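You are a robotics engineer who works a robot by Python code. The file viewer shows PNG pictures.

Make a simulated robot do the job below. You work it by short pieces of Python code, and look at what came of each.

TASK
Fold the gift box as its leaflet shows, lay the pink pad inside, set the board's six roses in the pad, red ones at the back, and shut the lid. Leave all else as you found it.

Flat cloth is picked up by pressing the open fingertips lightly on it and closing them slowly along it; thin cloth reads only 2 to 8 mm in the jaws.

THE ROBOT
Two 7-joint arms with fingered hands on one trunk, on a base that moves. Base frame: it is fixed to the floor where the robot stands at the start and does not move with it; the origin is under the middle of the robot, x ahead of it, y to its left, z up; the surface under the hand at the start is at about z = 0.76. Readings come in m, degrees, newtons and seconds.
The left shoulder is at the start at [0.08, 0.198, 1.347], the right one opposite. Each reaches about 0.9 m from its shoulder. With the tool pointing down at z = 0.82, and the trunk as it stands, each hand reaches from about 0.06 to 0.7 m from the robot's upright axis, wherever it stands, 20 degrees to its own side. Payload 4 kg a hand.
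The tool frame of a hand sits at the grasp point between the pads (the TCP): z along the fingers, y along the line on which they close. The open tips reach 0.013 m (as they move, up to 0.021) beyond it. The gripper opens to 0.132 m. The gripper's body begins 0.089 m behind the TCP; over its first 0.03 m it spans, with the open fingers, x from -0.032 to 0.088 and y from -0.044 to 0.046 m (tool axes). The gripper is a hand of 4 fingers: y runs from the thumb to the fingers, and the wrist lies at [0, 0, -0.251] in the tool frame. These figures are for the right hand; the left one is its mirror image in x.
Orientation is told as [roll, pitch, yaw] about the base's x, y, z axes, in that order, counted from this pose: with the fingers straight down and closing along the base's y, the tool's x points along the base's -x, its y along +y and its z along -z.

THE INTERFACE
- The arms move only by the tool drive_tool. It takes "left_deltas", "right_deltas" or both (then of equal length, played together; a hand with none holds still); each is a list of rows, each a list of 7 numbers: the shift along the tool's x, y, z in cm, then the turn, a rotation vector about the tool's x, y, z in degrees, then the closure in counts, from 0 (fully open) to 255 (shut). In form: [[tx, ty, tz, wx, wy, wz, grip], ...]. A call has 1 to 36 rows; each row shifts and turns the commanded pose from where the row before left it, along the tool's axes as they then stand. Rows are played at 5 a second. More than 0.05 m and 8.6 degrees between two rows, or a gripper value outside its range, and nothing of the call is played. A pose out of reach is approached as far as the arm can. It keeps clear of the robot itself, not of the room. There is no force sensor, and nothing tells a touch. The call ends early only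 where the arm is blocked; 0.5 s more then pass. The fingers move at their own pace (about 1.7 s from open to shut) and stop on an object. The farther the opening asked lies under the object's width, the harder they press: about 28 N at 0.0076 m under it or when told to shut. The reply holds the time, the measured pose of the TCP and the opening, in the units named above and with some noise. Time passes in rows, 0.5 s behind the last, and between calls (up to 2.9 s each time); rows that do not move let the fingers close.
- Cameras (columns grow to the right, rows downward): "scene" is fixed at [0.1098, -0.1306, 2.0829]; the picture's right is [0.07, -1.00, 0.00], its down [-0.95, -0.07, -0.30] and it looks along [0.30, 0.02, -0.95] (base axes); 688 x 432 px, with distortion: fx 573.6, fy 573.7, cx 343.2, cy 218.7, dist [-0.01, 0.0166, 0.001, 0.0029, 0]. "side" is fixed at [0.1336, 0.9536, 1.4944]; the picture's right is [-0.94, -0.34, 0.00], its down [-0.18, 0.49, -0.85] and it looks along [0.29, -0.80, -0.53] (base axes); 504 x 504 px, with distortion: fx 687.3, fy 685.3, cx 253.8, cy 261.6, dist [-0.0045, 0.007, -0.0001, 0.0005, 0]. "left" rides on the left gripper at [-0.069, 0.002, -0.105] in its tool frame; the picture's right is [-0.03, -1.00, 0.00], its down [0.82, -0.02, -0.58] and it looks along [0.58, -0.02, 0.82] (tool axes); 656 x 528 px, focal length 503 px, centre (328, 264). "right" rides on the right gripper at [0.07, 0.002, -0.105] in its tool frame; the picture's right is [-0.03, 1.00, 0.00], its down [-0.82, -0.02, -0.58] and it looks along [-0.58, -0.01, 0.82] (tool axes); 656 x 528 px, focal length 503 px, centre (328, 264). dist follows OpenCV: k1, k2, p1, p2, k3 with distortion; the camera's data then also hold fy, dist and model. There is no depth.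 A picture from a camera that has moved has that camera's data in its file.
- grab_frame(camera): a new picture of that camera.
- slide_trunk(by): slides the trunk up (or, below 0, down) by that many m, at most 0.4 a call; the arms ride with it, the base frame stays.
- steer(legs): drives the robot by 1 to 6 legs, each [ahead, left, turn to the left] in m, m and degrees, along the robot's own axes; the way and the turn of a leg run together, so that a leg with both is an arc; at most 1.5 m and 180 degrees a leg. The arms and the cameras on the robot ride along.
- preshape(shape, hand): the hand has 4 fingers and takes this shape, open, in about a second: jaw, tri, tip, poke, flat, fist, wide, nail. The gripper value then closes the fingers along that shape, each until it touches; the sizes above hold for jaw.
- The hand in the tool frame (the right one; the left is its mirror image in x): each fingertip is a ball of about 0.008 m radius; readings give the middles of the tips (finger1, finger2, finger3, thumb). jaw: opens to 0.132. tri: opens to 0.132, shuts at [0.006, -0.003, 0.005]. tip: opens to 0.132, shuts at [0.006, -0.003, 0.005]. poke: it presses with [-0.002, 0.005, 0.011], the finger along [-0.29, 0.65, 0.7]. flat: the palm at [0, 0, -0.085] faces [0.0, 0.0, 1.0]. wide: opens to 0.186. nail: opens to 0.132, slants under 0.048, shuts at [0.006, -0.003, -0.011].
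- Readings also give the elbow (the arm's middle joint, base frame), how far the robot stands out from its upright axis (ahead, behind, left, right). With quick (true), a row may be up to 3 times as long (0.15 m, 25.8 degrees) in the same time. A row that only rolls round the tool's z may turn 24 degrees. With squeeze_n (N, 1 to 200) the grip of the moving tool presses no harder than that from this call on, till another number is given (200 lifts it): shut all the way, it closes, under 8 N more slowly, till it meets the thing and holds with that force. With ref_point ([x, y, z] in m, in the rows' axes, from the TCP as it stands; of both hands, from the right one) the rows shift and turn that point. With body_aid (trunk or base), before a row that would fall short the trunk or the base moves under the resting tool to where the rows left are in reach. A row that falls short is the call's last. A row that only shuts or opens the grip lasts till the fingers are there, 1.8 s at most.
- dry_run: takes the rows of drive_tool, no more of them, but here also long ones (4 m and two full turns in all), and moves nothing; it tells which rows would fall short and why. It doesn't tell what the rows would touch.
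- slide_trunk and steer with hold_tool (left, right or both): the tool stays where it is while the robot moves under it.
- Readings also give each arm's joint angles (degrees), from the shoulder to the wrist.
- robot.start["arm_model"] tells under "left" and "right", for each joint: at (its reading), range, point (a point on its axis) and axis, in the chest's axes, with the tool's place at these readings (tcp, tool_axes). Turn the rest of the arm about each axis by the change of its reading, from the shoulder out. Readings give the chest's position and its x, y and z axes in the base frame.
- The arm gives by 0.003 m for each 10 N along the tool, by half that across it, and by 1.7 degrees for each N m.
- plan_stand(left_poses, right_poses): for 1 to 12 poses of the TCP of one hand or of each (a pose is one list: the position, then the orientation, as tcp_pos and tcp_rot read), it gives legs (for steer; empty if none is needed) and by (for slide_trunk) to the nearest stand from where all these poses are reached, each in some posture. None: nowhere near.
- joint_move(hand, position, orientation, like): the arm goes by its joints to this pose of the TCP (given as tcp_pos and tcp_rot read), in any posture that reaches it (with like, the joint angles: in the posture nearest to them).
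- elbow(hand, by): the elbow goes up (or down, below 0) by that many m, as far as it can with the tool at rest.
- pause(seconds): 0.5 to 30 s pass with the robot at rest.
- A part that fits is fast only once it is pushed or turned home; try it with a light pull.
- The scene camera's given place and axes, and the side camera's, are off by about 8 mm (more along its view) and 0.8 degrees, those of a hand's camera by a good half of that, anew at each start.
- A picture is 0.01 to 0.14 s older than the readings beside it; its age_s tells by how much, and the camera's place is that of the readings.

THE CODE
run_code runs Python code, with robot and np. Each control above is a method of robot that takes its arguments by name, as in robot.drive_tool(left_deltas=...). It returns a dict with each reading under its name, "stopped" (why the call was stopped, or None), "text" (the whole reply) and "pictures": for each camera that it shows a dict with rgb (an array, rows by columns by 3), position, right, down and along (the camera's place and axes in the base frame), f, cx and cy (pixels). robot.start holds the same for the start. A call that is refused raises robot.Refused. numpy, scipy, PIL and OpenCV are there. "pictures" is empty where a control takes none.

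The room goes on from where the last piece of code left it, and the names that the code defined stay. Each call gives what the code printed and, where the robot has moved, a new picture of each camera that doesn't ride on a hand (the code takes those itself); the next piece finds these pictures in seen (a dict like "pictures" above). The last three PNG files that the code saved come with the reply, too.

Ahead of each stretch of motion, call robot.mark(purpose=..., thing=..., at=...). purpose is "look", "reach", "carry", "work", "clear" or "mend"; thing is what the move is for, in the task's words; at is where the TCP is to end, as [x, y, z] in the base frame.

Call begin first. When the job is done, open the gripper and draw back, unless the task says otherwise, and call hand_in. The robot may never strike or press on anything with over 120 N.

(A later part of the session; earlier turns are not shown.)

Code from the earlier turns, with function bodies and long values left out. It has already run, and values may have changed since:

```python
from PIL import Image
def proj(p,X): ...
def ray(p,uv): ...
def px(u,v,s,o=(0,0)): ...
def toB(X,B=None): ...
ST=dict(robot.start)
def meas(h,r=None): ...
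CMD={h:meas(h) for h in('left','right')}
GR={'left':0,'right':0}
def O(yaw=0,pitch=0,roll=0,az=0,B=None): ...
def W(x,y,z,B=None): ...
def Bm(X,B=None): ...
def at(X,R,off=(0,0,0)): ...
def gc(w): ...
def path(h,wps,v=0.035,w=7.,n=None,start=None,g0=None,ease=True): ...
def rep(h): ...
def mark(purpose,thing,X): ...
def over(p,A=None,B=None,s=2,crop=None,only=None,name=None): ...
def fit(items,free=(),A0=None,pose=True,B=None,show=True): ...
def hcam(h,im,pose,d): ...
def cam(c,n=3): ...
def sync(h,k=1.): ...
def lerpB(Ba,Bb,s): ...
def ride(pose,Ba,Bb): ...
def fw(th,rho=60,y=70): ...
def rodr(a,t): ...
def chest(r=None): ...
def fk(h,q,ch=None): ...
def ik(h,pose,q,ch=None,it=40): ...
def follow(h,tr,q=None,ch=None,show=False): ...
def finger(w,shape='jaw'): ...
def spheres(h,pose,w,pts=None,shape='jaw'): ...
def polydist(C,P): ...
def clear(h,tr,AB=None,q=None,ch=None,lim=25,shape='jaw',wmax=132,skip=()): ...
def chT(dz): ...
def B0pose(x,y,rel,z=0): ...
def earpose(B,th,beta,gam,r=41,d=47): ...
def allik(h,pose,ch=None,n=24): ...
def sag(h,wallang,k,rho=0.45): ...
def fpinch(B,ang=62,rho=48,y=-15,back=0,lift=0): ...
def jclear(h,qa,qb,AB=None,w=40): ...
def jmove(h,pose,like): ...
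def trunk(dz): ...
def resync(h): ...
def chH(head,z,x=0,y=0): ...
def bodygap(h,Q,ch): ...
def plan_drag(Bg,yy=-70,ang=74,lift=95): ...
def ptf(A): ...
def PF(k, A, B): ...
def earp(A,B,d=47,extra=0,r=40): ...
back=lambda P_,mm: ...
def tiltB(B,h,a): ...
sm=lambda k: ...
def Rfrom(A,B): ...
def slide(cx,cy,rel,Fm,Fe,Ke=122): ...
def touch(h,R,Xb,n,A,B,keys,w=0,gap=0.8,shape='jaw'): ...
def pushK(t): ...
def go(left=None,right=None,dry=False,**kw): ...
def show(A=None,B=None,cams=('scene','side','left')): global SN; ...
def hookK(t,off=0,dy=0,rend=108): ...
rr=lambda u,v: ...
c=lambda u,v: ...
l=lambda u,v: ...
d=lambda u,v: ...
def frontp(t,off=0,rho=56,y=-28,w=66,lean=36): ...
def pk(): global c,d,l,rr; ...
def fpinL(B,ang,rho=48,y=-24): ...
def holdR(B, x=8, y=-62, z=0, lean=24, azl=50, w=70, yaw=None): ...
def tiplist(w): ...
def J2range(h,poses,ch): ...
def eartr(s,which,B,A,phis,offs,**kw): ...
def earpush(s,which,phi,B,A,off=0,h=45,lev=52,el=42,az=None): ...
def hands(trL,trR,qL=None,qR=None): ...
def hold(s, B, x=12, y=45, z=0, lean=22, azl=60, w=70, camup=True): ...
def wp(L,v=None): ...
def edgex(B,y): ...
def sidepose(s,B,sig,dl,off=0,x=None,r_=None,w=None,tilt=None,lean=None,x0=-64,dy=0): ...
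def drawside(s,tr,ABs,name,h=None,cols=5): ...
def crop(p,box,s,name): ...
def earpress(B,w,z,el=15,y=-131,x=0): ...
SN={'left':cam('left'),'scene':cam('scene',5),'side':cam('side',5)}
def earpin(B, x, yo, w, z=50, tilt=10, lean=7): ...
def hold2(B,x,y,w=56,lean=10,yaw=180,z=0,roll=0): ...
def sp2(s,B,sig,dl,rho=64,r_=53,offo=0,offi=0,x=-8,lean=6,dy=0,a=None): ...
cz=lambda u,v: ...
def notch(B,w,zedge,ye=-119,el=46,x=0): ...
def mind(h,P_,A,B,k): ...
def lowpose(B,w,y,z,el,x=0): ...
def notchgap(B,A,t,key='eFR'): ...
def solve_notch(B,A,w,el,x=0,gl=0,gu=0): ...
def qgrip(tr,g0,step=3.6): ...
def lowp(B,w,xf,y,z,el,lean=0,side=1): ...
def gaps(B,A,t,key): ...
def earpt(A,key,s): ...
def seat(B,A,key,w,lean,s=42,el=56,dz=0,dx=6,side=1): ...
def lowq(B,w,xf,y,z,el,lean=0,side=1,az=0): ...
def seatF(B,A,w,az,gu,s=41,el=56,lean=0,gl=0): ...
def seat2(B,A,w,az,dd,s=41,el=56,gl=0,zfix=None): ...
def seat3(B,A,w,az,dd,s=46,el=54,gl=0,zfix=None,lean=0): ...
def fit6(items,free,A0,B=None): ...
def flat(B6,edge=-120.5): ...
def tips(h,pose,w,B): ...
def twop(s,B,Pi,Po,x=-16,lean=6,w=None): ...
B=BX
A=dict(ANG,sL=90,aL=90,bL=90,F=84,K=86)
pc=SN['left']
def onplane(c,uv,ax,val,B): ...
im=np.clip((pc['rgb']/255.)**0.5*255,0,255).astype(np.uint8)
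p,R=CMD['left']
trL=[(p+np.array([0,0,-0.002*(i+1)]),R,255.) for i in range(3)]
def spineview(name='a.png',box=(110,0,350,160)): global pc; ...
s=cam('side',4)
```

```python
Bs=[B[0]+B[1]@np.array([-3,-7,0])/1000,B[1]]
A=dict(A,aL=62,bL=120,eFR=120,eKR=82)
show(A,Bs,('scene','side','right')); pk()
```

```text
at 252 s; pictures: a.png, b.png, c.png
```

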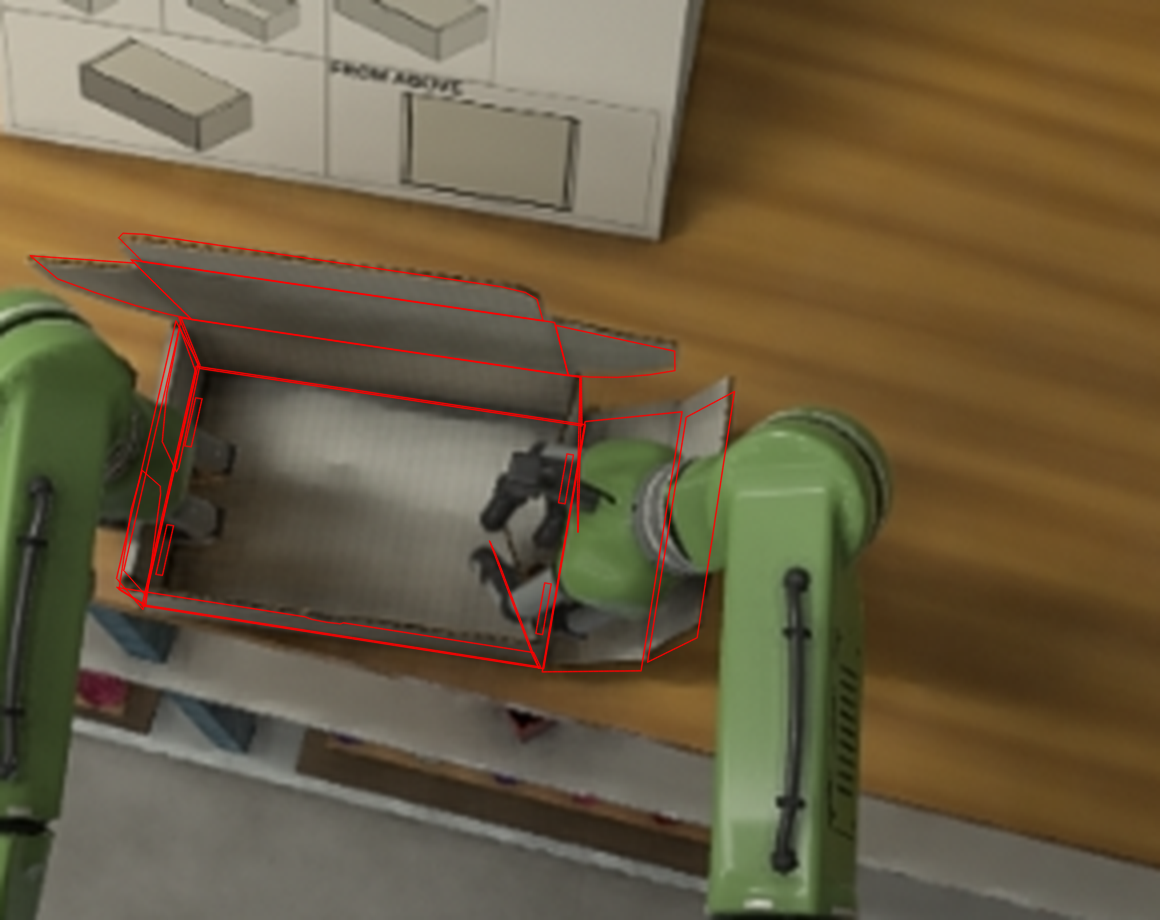

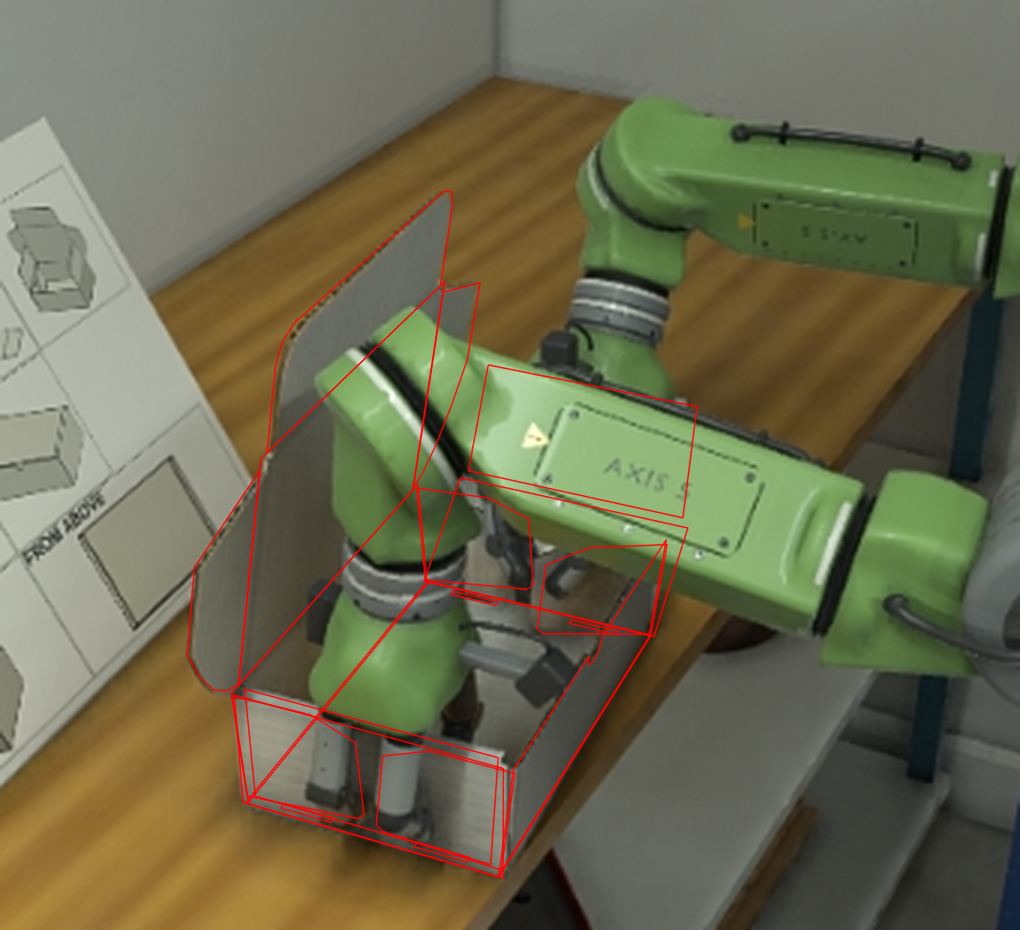

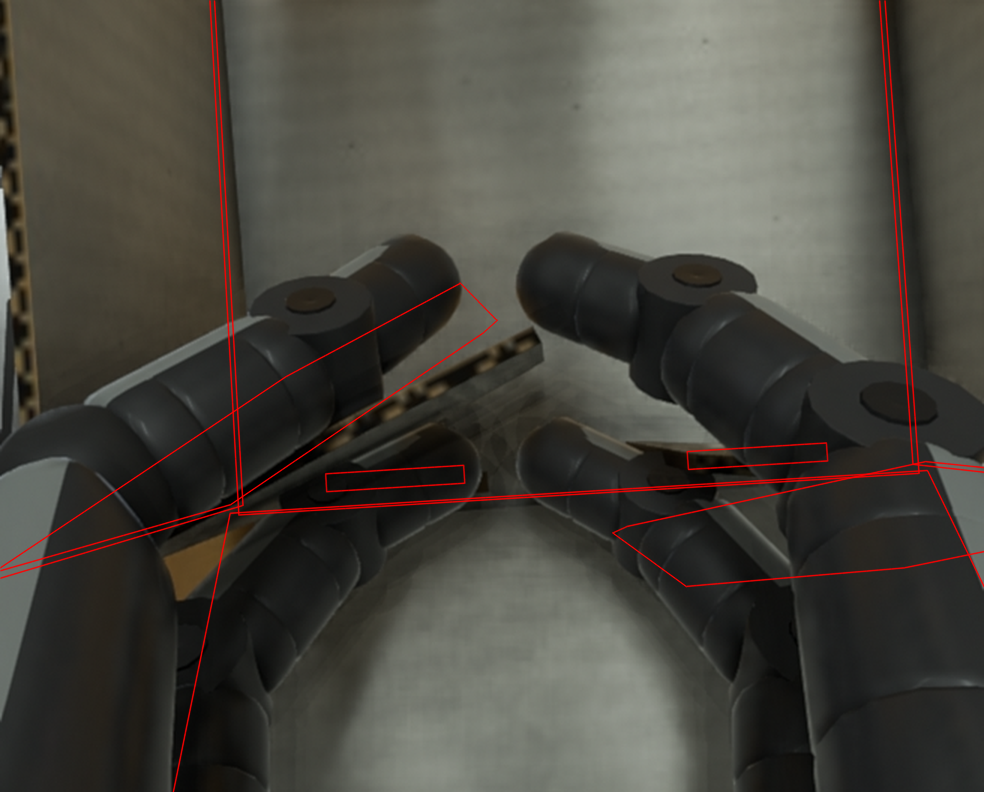

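```python
items=[(*rr(220,10),'floor',(0,3)),(*rr(240,310),'floor',(0,3)),(*rr(897,10),'floor',(1,2)),(*rr(927,360),'floor',(1,2)),
(*rr(5,10),'F',(7,8)),(*rr(28,400),'F',(7,8)),(*rr(535,334),'eFR',3),(*rr(340,440),'eFR',(4,5)),(*rr(628,443),'eKR',3),(*rr(488,490),'slotR-1',3),
(*c(137,262),'lid',2),(*c(553,318),'lid',3),(*c(733,377),'bR',2),(*c(646,660),'sR',3),
(*d(504,874),'floor',3),(*d(240,804),'floor',2),(*d(516,766),'F',2),(*d(233,700),'sL',2),(*d(508,768),'sL',3)]
Bq,Aq=fit(items,('F','K','eFR','eKR','sR','bR'),A,B=Bs)
show(Aq,Bq,('scene','side','right')); pk()
print(Bm(meas('right')[0],Bq),Bm(meas('left')[0],Bq)); t=meas('right')+(gc(10),); print(gaps(Bq,Aq,t,'eFR').round(1),gaps(Bq,Aq,t,'eKR').round(1))
```

```text
pose [0.4723 0.0559 0.7624] -2.5 in B0 [-23.3 372.2   0. ] {'F': np.float64(86.7), 'K': np.float64(95.3), 'eFR': np.float64(113.9), 'eKR': np.float64(99.4), 'sR': np.float64(39.7), 'bR': np.float64(10.2)} res [ 0.8  1.4  0.9  0.7  0.3  2.6  2.8  2.5  3.7  2.2 17.3 16.4  0.4  0.2
  0.7  2.   1.9  1.6  1.1]
[-21.4 -97.   43. ] [-12.7 124.3  24.7]
[11.3 -2.7 -0.6 -6.4] [ 3.2 14.  28.5 31.8]
at 252 s; pictures: a.png, b.png, c.png
```

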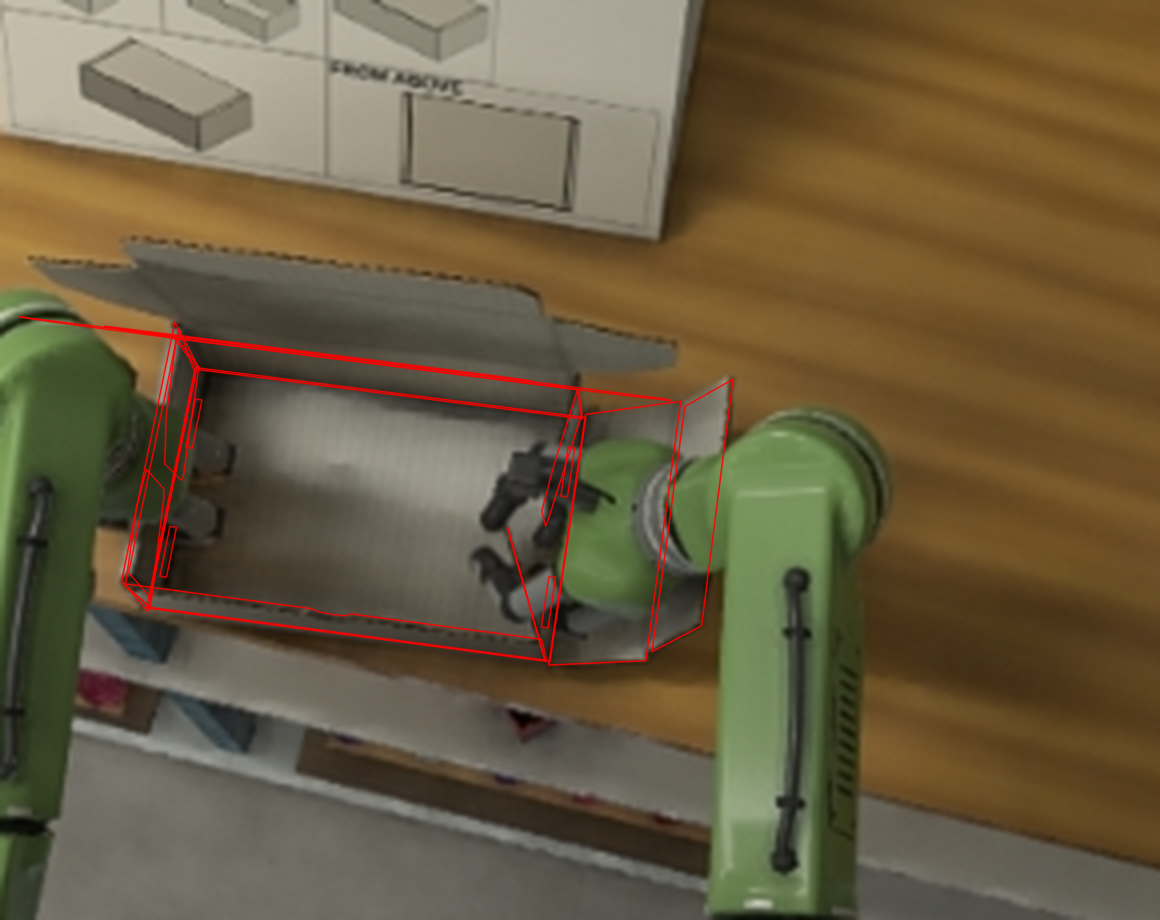

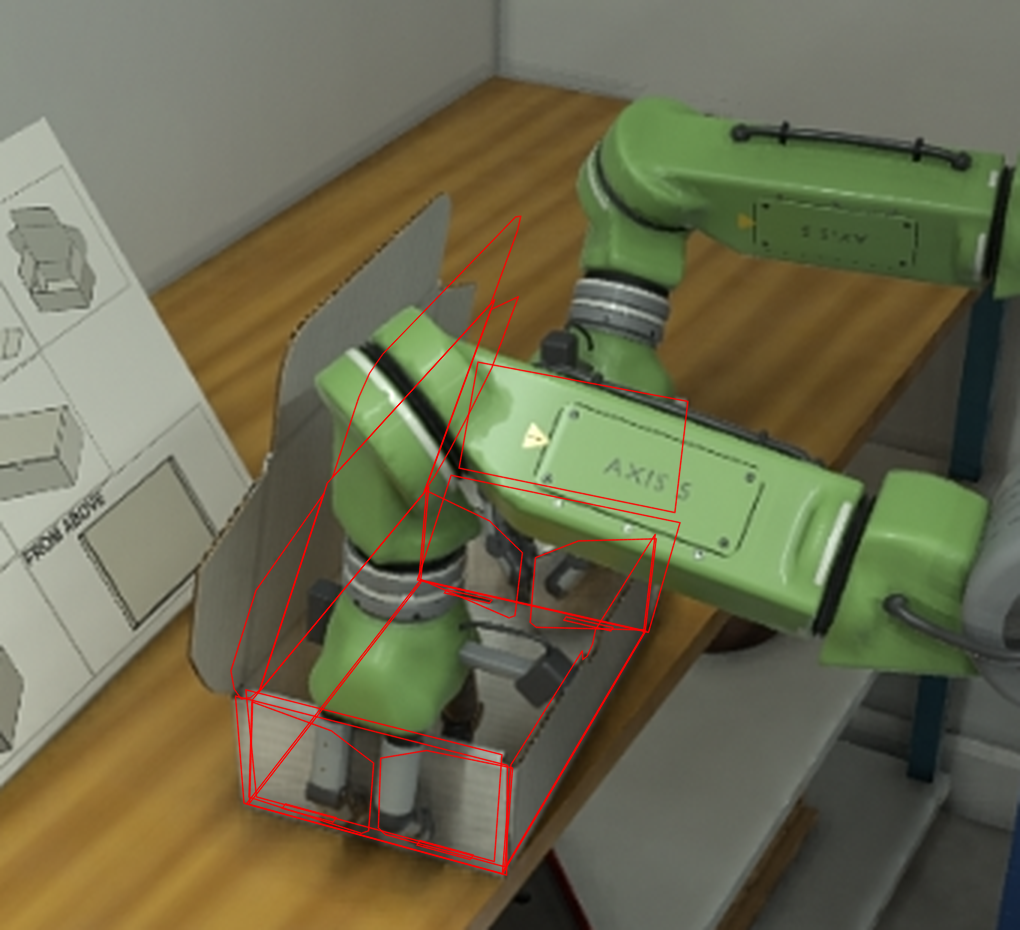

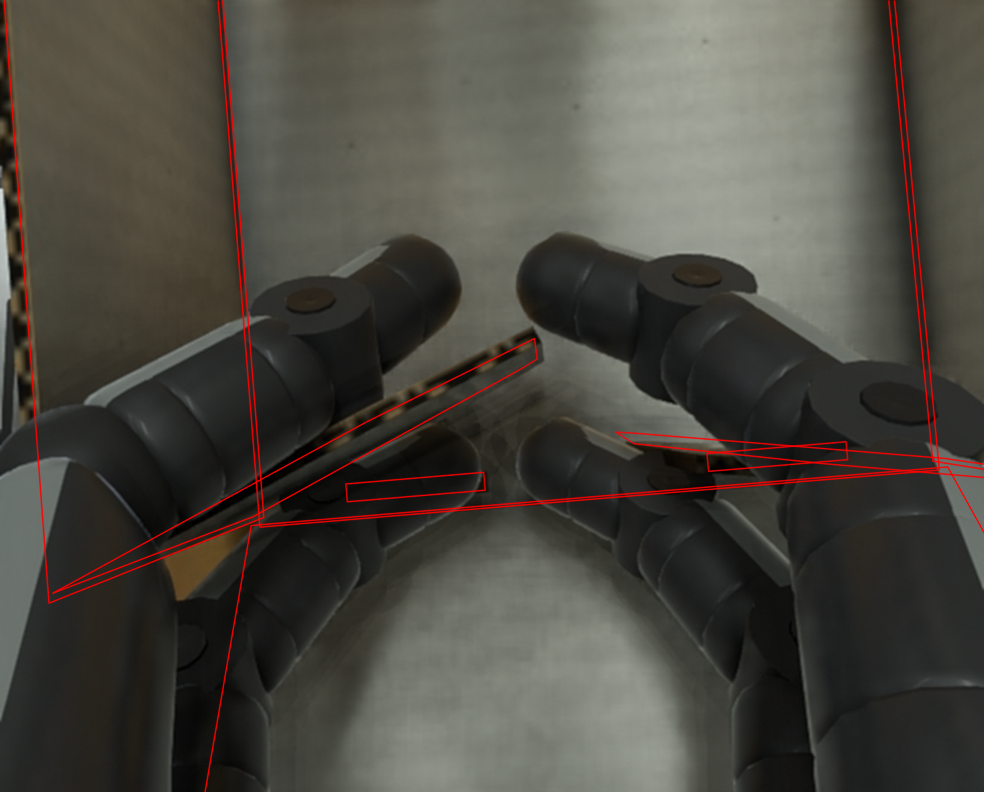

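```python
items2=[it for i,it in enumerate(items) if i!=8]+[(*rr(628,443),'eKR',2)]
Bq,Aq=fit(items2,('F','K','eFR','eKR','sR','bR'),A,B=Bs)
BX=Bq; ANG=dict(Aq); B=BX
def footp(B,w,ylow,el,x=-5,dz=0):
    R=O(yaw=-90,roll=90-el,B=B); lo=18 if R[2,0]<0 else -18
    return at(W(x,ylow,8+dz,B),R,(lo,0,5))+(gc(w),)
p,R=CMD['right']
a=(p-R[:,2]*0.03+B[1]@np.array([0,-4,12])/1000,R,GR['right'])
b=lowpose(B,20,-135,98,50,x=-15)
c_=lowpose(B,70,-50,88,40,x=-7)
d_=footp(B,88,55,34,dz=22)
e_=footp(B,88,81,34,dz=2)
trR=qgrip(path('right',wp([a],0.012)+wp([b,c_,d_],0.032)+wp([e_],0.012),w=5),GR['right'])
A=dict(ANG,eFR=92,eKR=84)
Q=clear('right',trR[3:],(A,B),lim=14); print(len(trR),[round(132*(1-t[2]/255)) for t in trR])
Lc=meas('left')+(gc(20),)
print(hands([Lc],trR)); print(tips('right',e_,88,B))
for i in (0,5,10,len(Q)-1): print(Q[i].round(0))
def spinep(B,y,z,x=-16,lean=5,tilt=6,w=0):
    R=O(yaw=180,pitch=-lean,roll=-tilt,B=B); so=np.sign((B[1].T@R)[1,1])
    return at(W(x,y,z,B),R,(0,so*(w/2+8),5))+(gc(w),)
t=spinep(B,113,84); print(tips('left',t,0,B)); print(hands([t],[e_],qR=Q[-1])); clear('left',[t],(A,B),lim=20);
```

```text
pose [0.4724 0.0559 0.7624] -2.3 in B0 [-23.3 372.2   0. ] {'F': np.float64(86.5), 'K': np.float64(86.4), 'eFR': np.float64(114.0), 'eKR': np.float64(97.6), 'sR': np.float64(39.6), 'bR': np.float64(10.1)} res [0.7 2.  0.7 1.4 0.5 3.  2.1 2.3 1.1 2.  0.6 0.2 0.2 0.5 2.1 1.6 1.5 1.1
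 0.4]
right maxerr 0.0 at 12 margins [ 82.  59.  30.  22.  80.  46. 128.] end [-25.  20.  30.  24.  82. -79.  19.] maxstep 7.0
   {'F/fing': (0, 12), 'floor/tip': (2, 12), 'eFR/tip': (4, 0), 'lid/fing': (4, 6), 'table/tip': (4, 12), 'eKL/tip': (7, 12), 'dR/wrist': (8, 8), 'bL/tip': (8, 12), 'eKR/tip': (10, 0), 'eFL/tip': (10, 12), 'dR/fing': (11, 4), 'K/fing': (11, 12), 'F/tip': (11, 12), 'sL/tip': (11, 12), 'bR/body': (12, 0), 'lid/wrist': (13, 11), 'floor/fing': (13, 12)}
16 [10, 10, 10, 10, 15, 27, 44, 62, 72, 79, 84, 84, 88, 88, 88, 88]
(4, 13, 'fing', 'fing')
[[47.0, 101.0, 40.0], [47.0, 81.0, 10.0], [-57.0, 101.0, 40.0], [-57.0, 81.0, 10.0]]
[  -8.   -7.   62.   38.   72. -111.   42.]
[ -12.    2.   56.   33.   83. -105.   37.]
[-24.  18.  33.  25.  82. -81.  21.]
[-25.  20.  30.  24.  82. -79.  19.]
[[2.0, 97.0, 87.0], [-34.0, 97.0, 84.0], [2.0, 113.0, 86.0], [-34.0, 113.0, 82.0]]
(13, 0, 'fing', 'cam')
left maxerr 0.1 at 0 margins [ 98.  46.  27.  59. 110.  33. 130.] end [   9.  -20.   68.   61.   54. -131.  -42.] maxstep 0
   {'bL/tip': (-1, 0), 'sL/tip': (4, 0), 'eFL/tip': (6, 0), 'eKL/tip': (19, 0)}
at 252 s; pictures: none, as the robot has not moved
```

```python
b=lowpose(B,14,-135,98,50,x=-18)
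c_=lowpose(B,44,-50,86,40,x=-14)
d_=footp(B,86,30,34,x=-4,dz=26)
e_=footp(B,86,58,34,x=-3.5,dz=12)
trR=qgrip(path('right',wp([a],0.012)+wp([b,c_,d_],0.032)+wp([e_],0.015),w=5),GR['right'])
Q=clear('right',trR[3:],(A,B),lim=12); print(len(trR),[round(132*(1-t[2]/255)) for t in trR]); print(hands([Lc],trR))
p,R=CMD['left']; trL=[(p+np.array([0,0,0.0035*(i+1)]),R,255.) for i in range(2)]
mark('mend','foot of the left inner flap',e_[0])
r=go(left=trL,right=trR)
show(A,B,('scene','side','right')); pk()
```

```text
right maxerr 0.0 at 10 margins [ 85.  60.  29.  24.  80.  46. 128.] end [-22.  16.  35.  26.  82. -83.  21.] maxstep 7.0
   {'F/fing': (3, 10), 'eFR/tip': (4, 0), 'lid/fing': (7, 7), 'dR/wrist': (8, 8), 'eKR/tip': (9, 0), 'K/fing': (10, 10), 'bR/body': (12, 0)}
14 [10, 10, 10, 10, 10, 18, 29, 42, 58, 76, 86, 86, 86, 86]
(7, 13, 'fing', 'tip')
left tcp(box) [-12.4 124.3  25.1] err [-0.4 -2.   5.5] [-0.8 -0.5  0.1] open 0.0124 q [8.4, -17.2, 56.9, 61.4, 41.3, -119.1, -52.3]
right tcp(box) [-3.3 64.5 39. ] err [0.2 0.6 1.3] [0.  0.1 0.1] open 0.0841 q [-22.5, 14.7, 37.0, 25.7, 82.2, -83.4, 21.8]
at 255 s; pictures: scene, side, a.png, b.png, c.png
```

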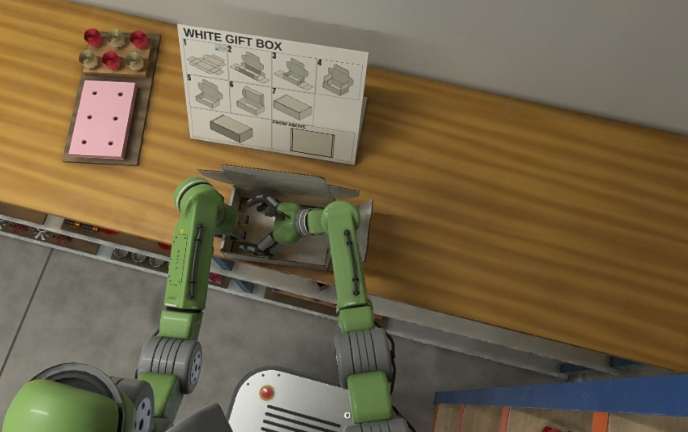

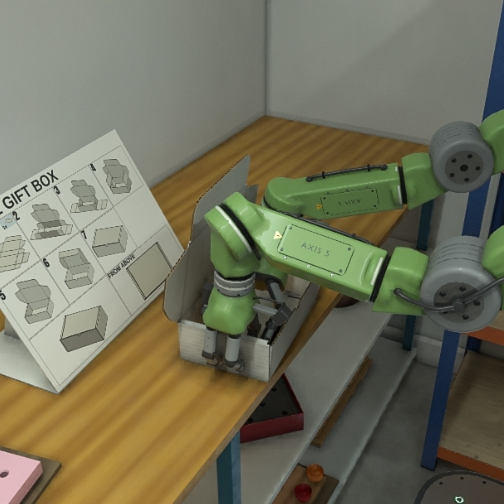

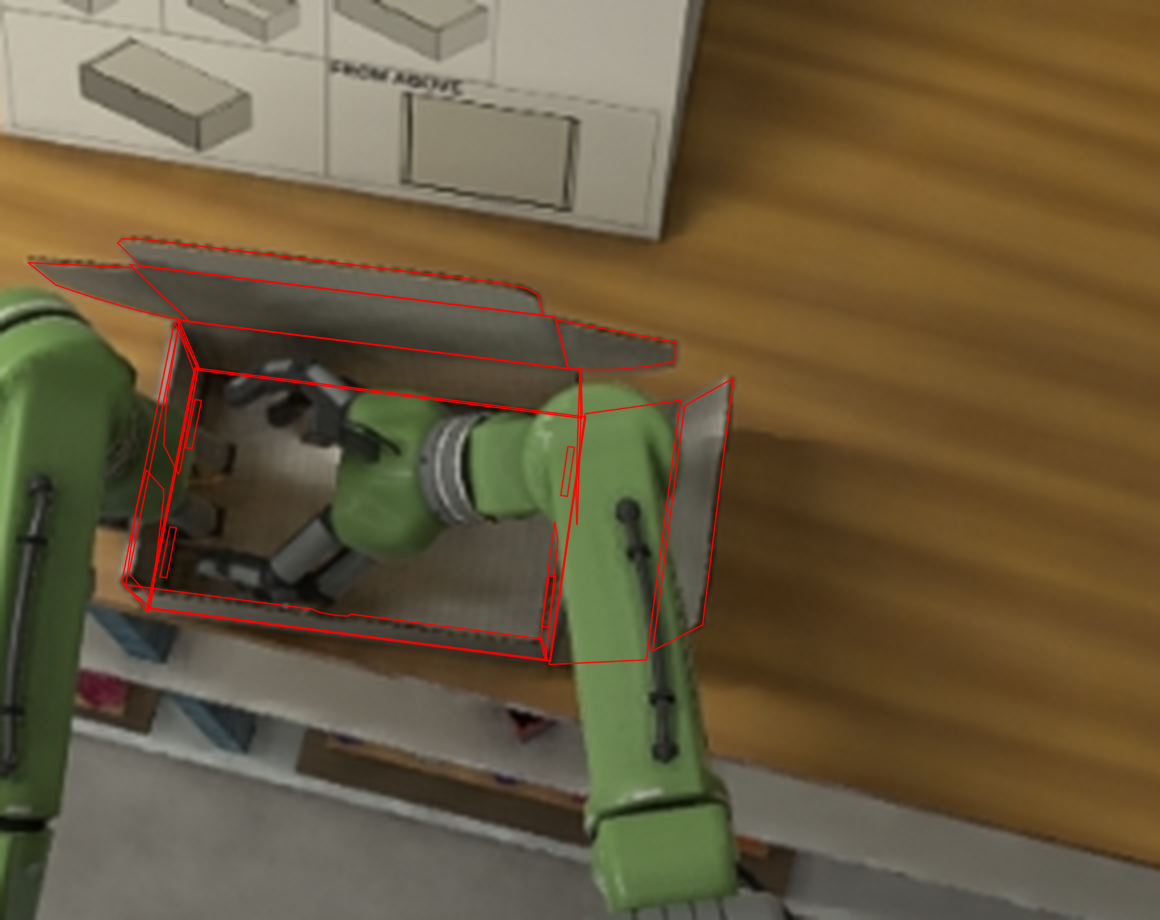

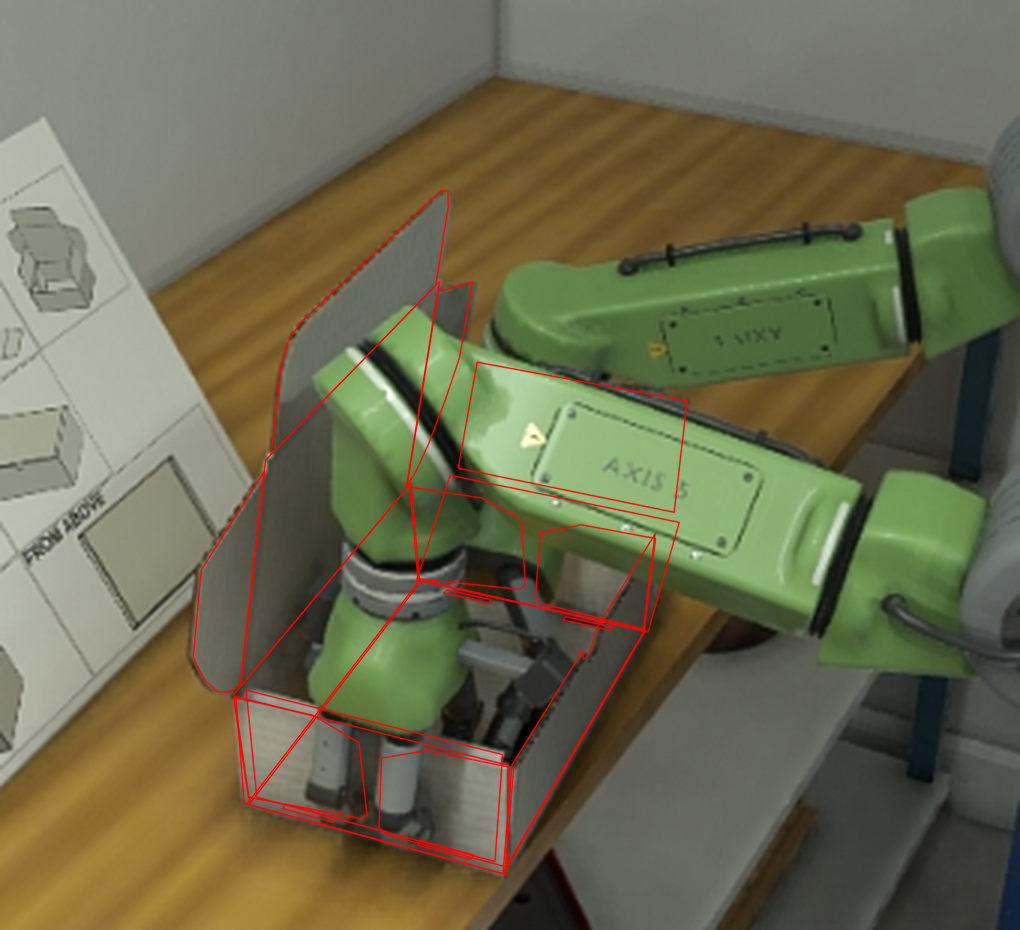

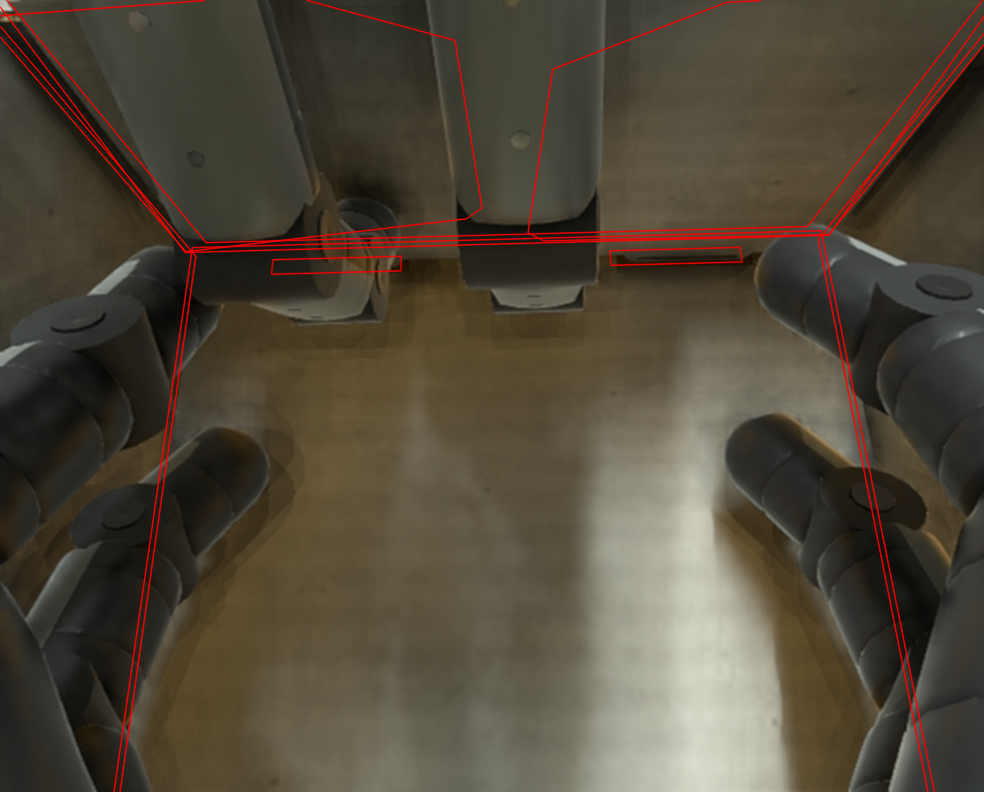

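```python
def zoom(h,box,s,name,g=0.5,n=8):
    p=cam(h,n); im=p['rgb'].astype(float)[box[1]:box[3],box[0]:box[2]]; lo,hi=np.percentile(im,0.3),np.percentile(im,99.7); im=np.clip((im-lo)/(hi-lo),0,1)**g*255
    Image.fromarray(im.astype(np.uint8)).resize(((box[2]-box[0])*s,(box[3]-box[1])*s),Image.BICUBIC).save(name); return p
pr=zoom('right',(385,125,585,205),7,'a.png',0.8)
print('cam',Bm(pr['position']))
for y,z in ((112.5,0),(116.5,0),(112.5,-1.7),(116.3,0),(116.3,2.4),(116.3,5.2),(113.6,0)):
    print(y,z,((proj(pr,W(40,y,z))-[385,125]+0.5)*7).round(0))
zoom('right',(0,0,200,200),5,'b.png',0.7);
```

```text
cam [ -1.3  20.  157. ]
112.5 0 [453. 356.]
116.5 0 [445. 288.]
112.5 -1.7 [446. 373.]
116.3 0 [445. 291.]
116.3 2.4 [454. 266.]
116.3 5.2 [466. 235.]
113.6 0 [450. 337.]
at 255 s; pictures: a.png, b.png
```

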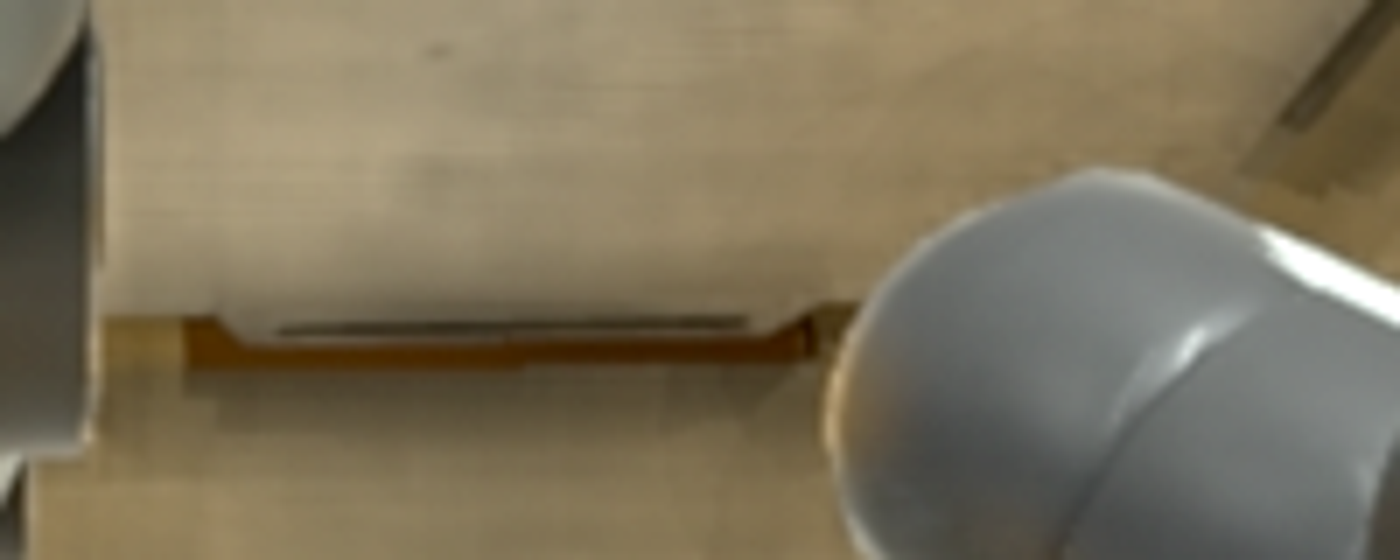

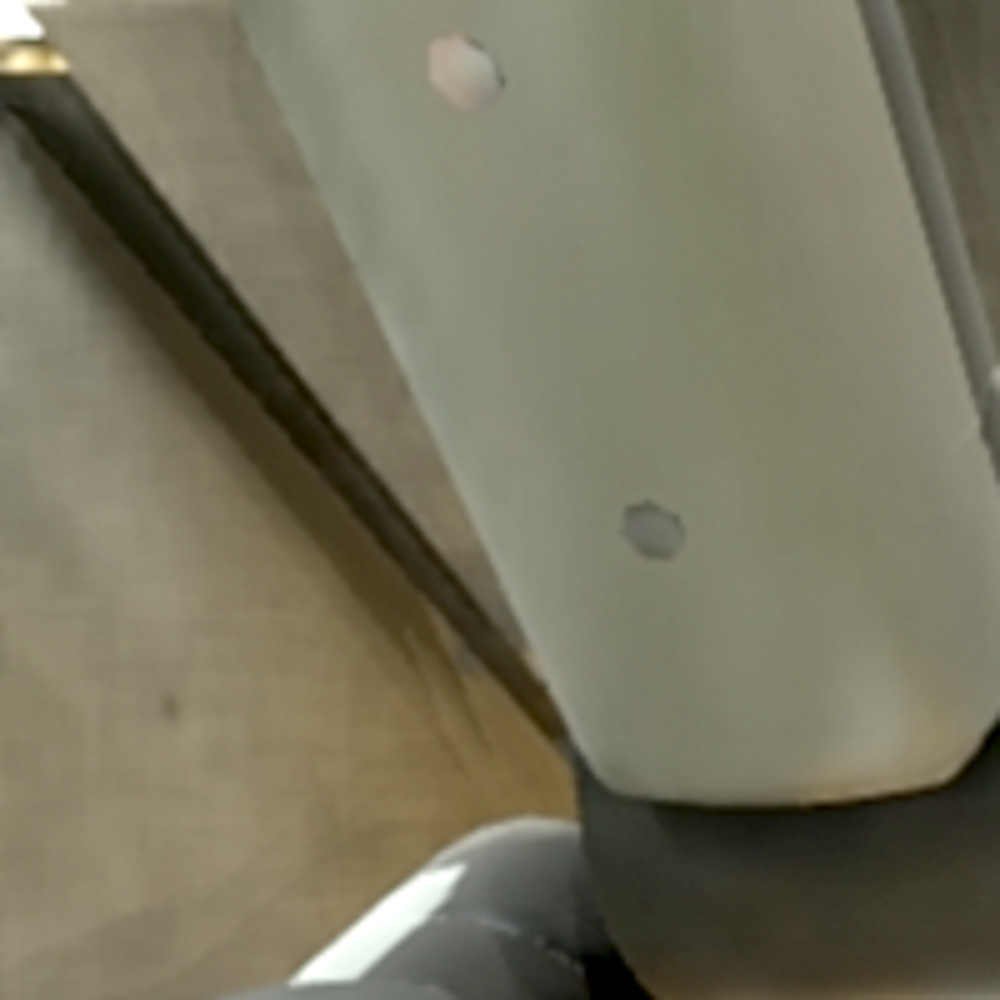

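```python
sync('right')
e1=footp(B,86,81,34,x=-3,dz=3); e2=footp(B,86,83.5,34,x=-3,dz=-4.5)
trR=path('right',wp([e1],0.008)+wp([e2],0.004)); trR=[(t[0],t[1],GR['right']) for t in trR]
mark('mend','foot of the left inner flap',e2[0])
r=go(right=trR)
resync('left')
p,R=CMD['left']; g=gc(30)
up=[(p+B[1]@np.array([0,-4,1])/1000,R,g)]*3
t1=(p+B[1]@np.array([0,-5,55])/1000,R,g); t2=spinep(B,122,100,w=16); t3=spinep(B,113,96)
trL=up+qgrip(path('left',wp([t1],0.025)+wp([t2,t3],0.012),start=up[0][:2],g0=g,w=4),g)
print(len(trL),[round(132*(1-t[2]/255)) for t in trL]); print(hands(trL,[meas('right')+(GR['right'],)]))
clear('left',trL,(ANG,B),lim=12);
pr=zoom('right',(330,60,630,260),4,'a.png',0.8)
```

```text
right tcp(box) [-2.  88.7 27.4] err [ 1.  -0.7  6.2] [ 0.3 -0.2 -0.1] open 0.0851 q [-25.0, 20.1, 31.0, 23.2, 81.7, -78.5, 18.4]
11 [30, 30, 30, 30, 30, 30, 30, 24, 17, 7, 0]
(1, 0, 'fing', 'fing')
left maxerr 0.1 at 0 margins [ 98.  45.  24.  58. 108.  30. 121.] end [   9.  -21.   70.   61.   55. -133.  -41.] maxstep 4.0
   {'eKL/fing': (8, 0), 'bL/fing': (8, 4), 'eKL/tip': (10, 2), 'bL/tip': (10, 4), 'sL/fing': (12, 3)}
at 257 s; pictures: scene, side, a.png
```

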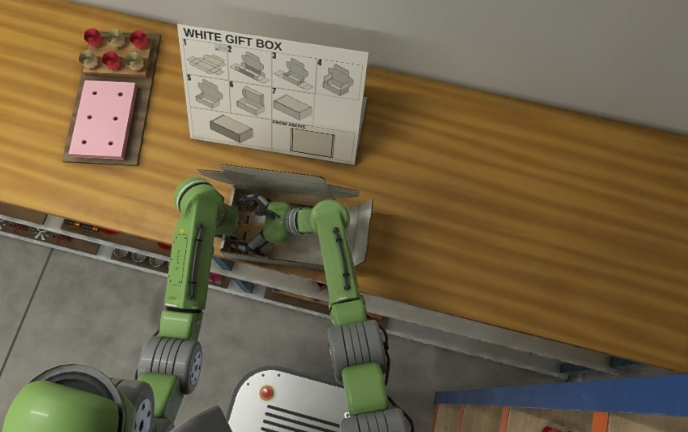

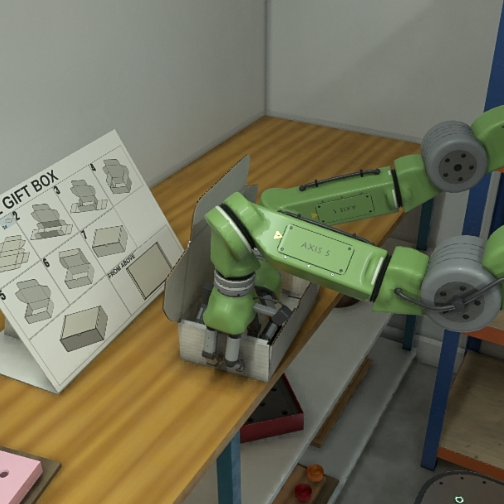

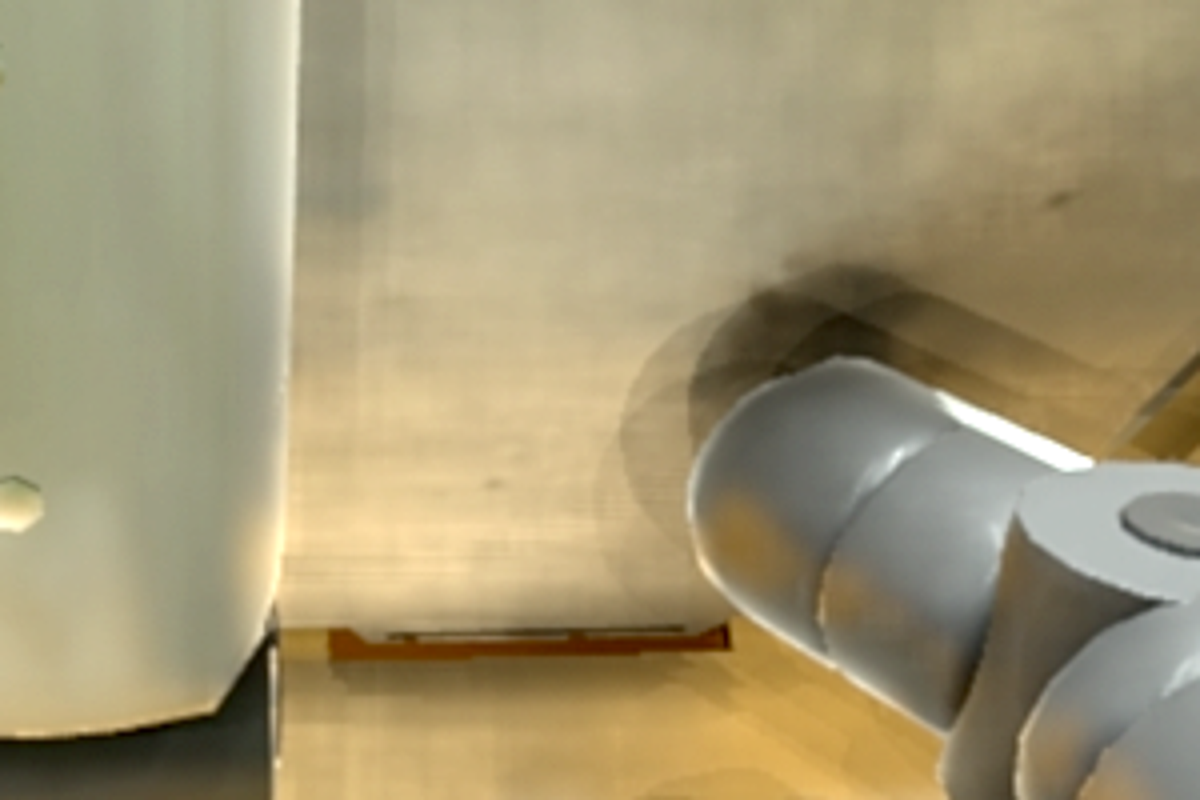

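```python
def zpx(u,v,box,s): return np.array([(u+0.5)/s-0.5+box[0],(v+0.5)/s-0.5+box[1]])
bx=(330,60)
sl=[onplane(pr,zpx(*uv,bx,4),2,0,B) for uv in((330,660),(732,650))]; print('slot',np.round(sl,1))
for z in (-1.7,0,2.4,4): print(z,np.round([onplane(pr,zpx(*uv,bx,4),2,z,B) for uv in((367,643),(698,635))],1).tolist())
p,R=CMD['left']; CMD['left']=(p-B[1]@np.array([-0.4,-2,5.5])/1000,R)
mark('mend','spine of the left side wall',t3[0])
r=go(left=trL,squeeze_n=20); rep('right')
pr=zoom('right',(150,60,630,260),3,'a.png',0.8); over(cam('left'),ANG,B,s=1.5,name='b.png'); crop(cam('side'),(160,290,300,400),7,'c.png')
```

```text
slot [[ 24.9 112.4   0. ]
 [ 56.7 112.4   0. ]]
-1.7 [[28.3, 114.7, -1.7], [54.9, 114.6, -1.7]]
0 [[28.0, 113.8, 0.0], [54.3, 113.8, 0.0]]
2.4 [[27.5, 112.7, 2.4], [53.4, 112.6, 2.4]]
4 [[27.2, 111.9, 4.0], [52.7, 111.8, 4.0]]
left tcp(box) [-16.  104.2 101.5] err [ 0.5 -1.3 -0.3] [ 0.6 -0.1  0. ] open 0.0003 q [8.4, -22.7, 71.8, 60.8, 54.4, -132.5, -40.7]
right tcp(box) [-1.4 88.  27.1] err [ 1.6 -1.4  5.9] [ 0.5 -0.1  0. ] open 0.0865 q [-25.0, 20.1, 31.0, 23.3, 81.8, -78.5, 18.5]
at 260 s; pictures: scene, side, a.png, b.png, c.png
```

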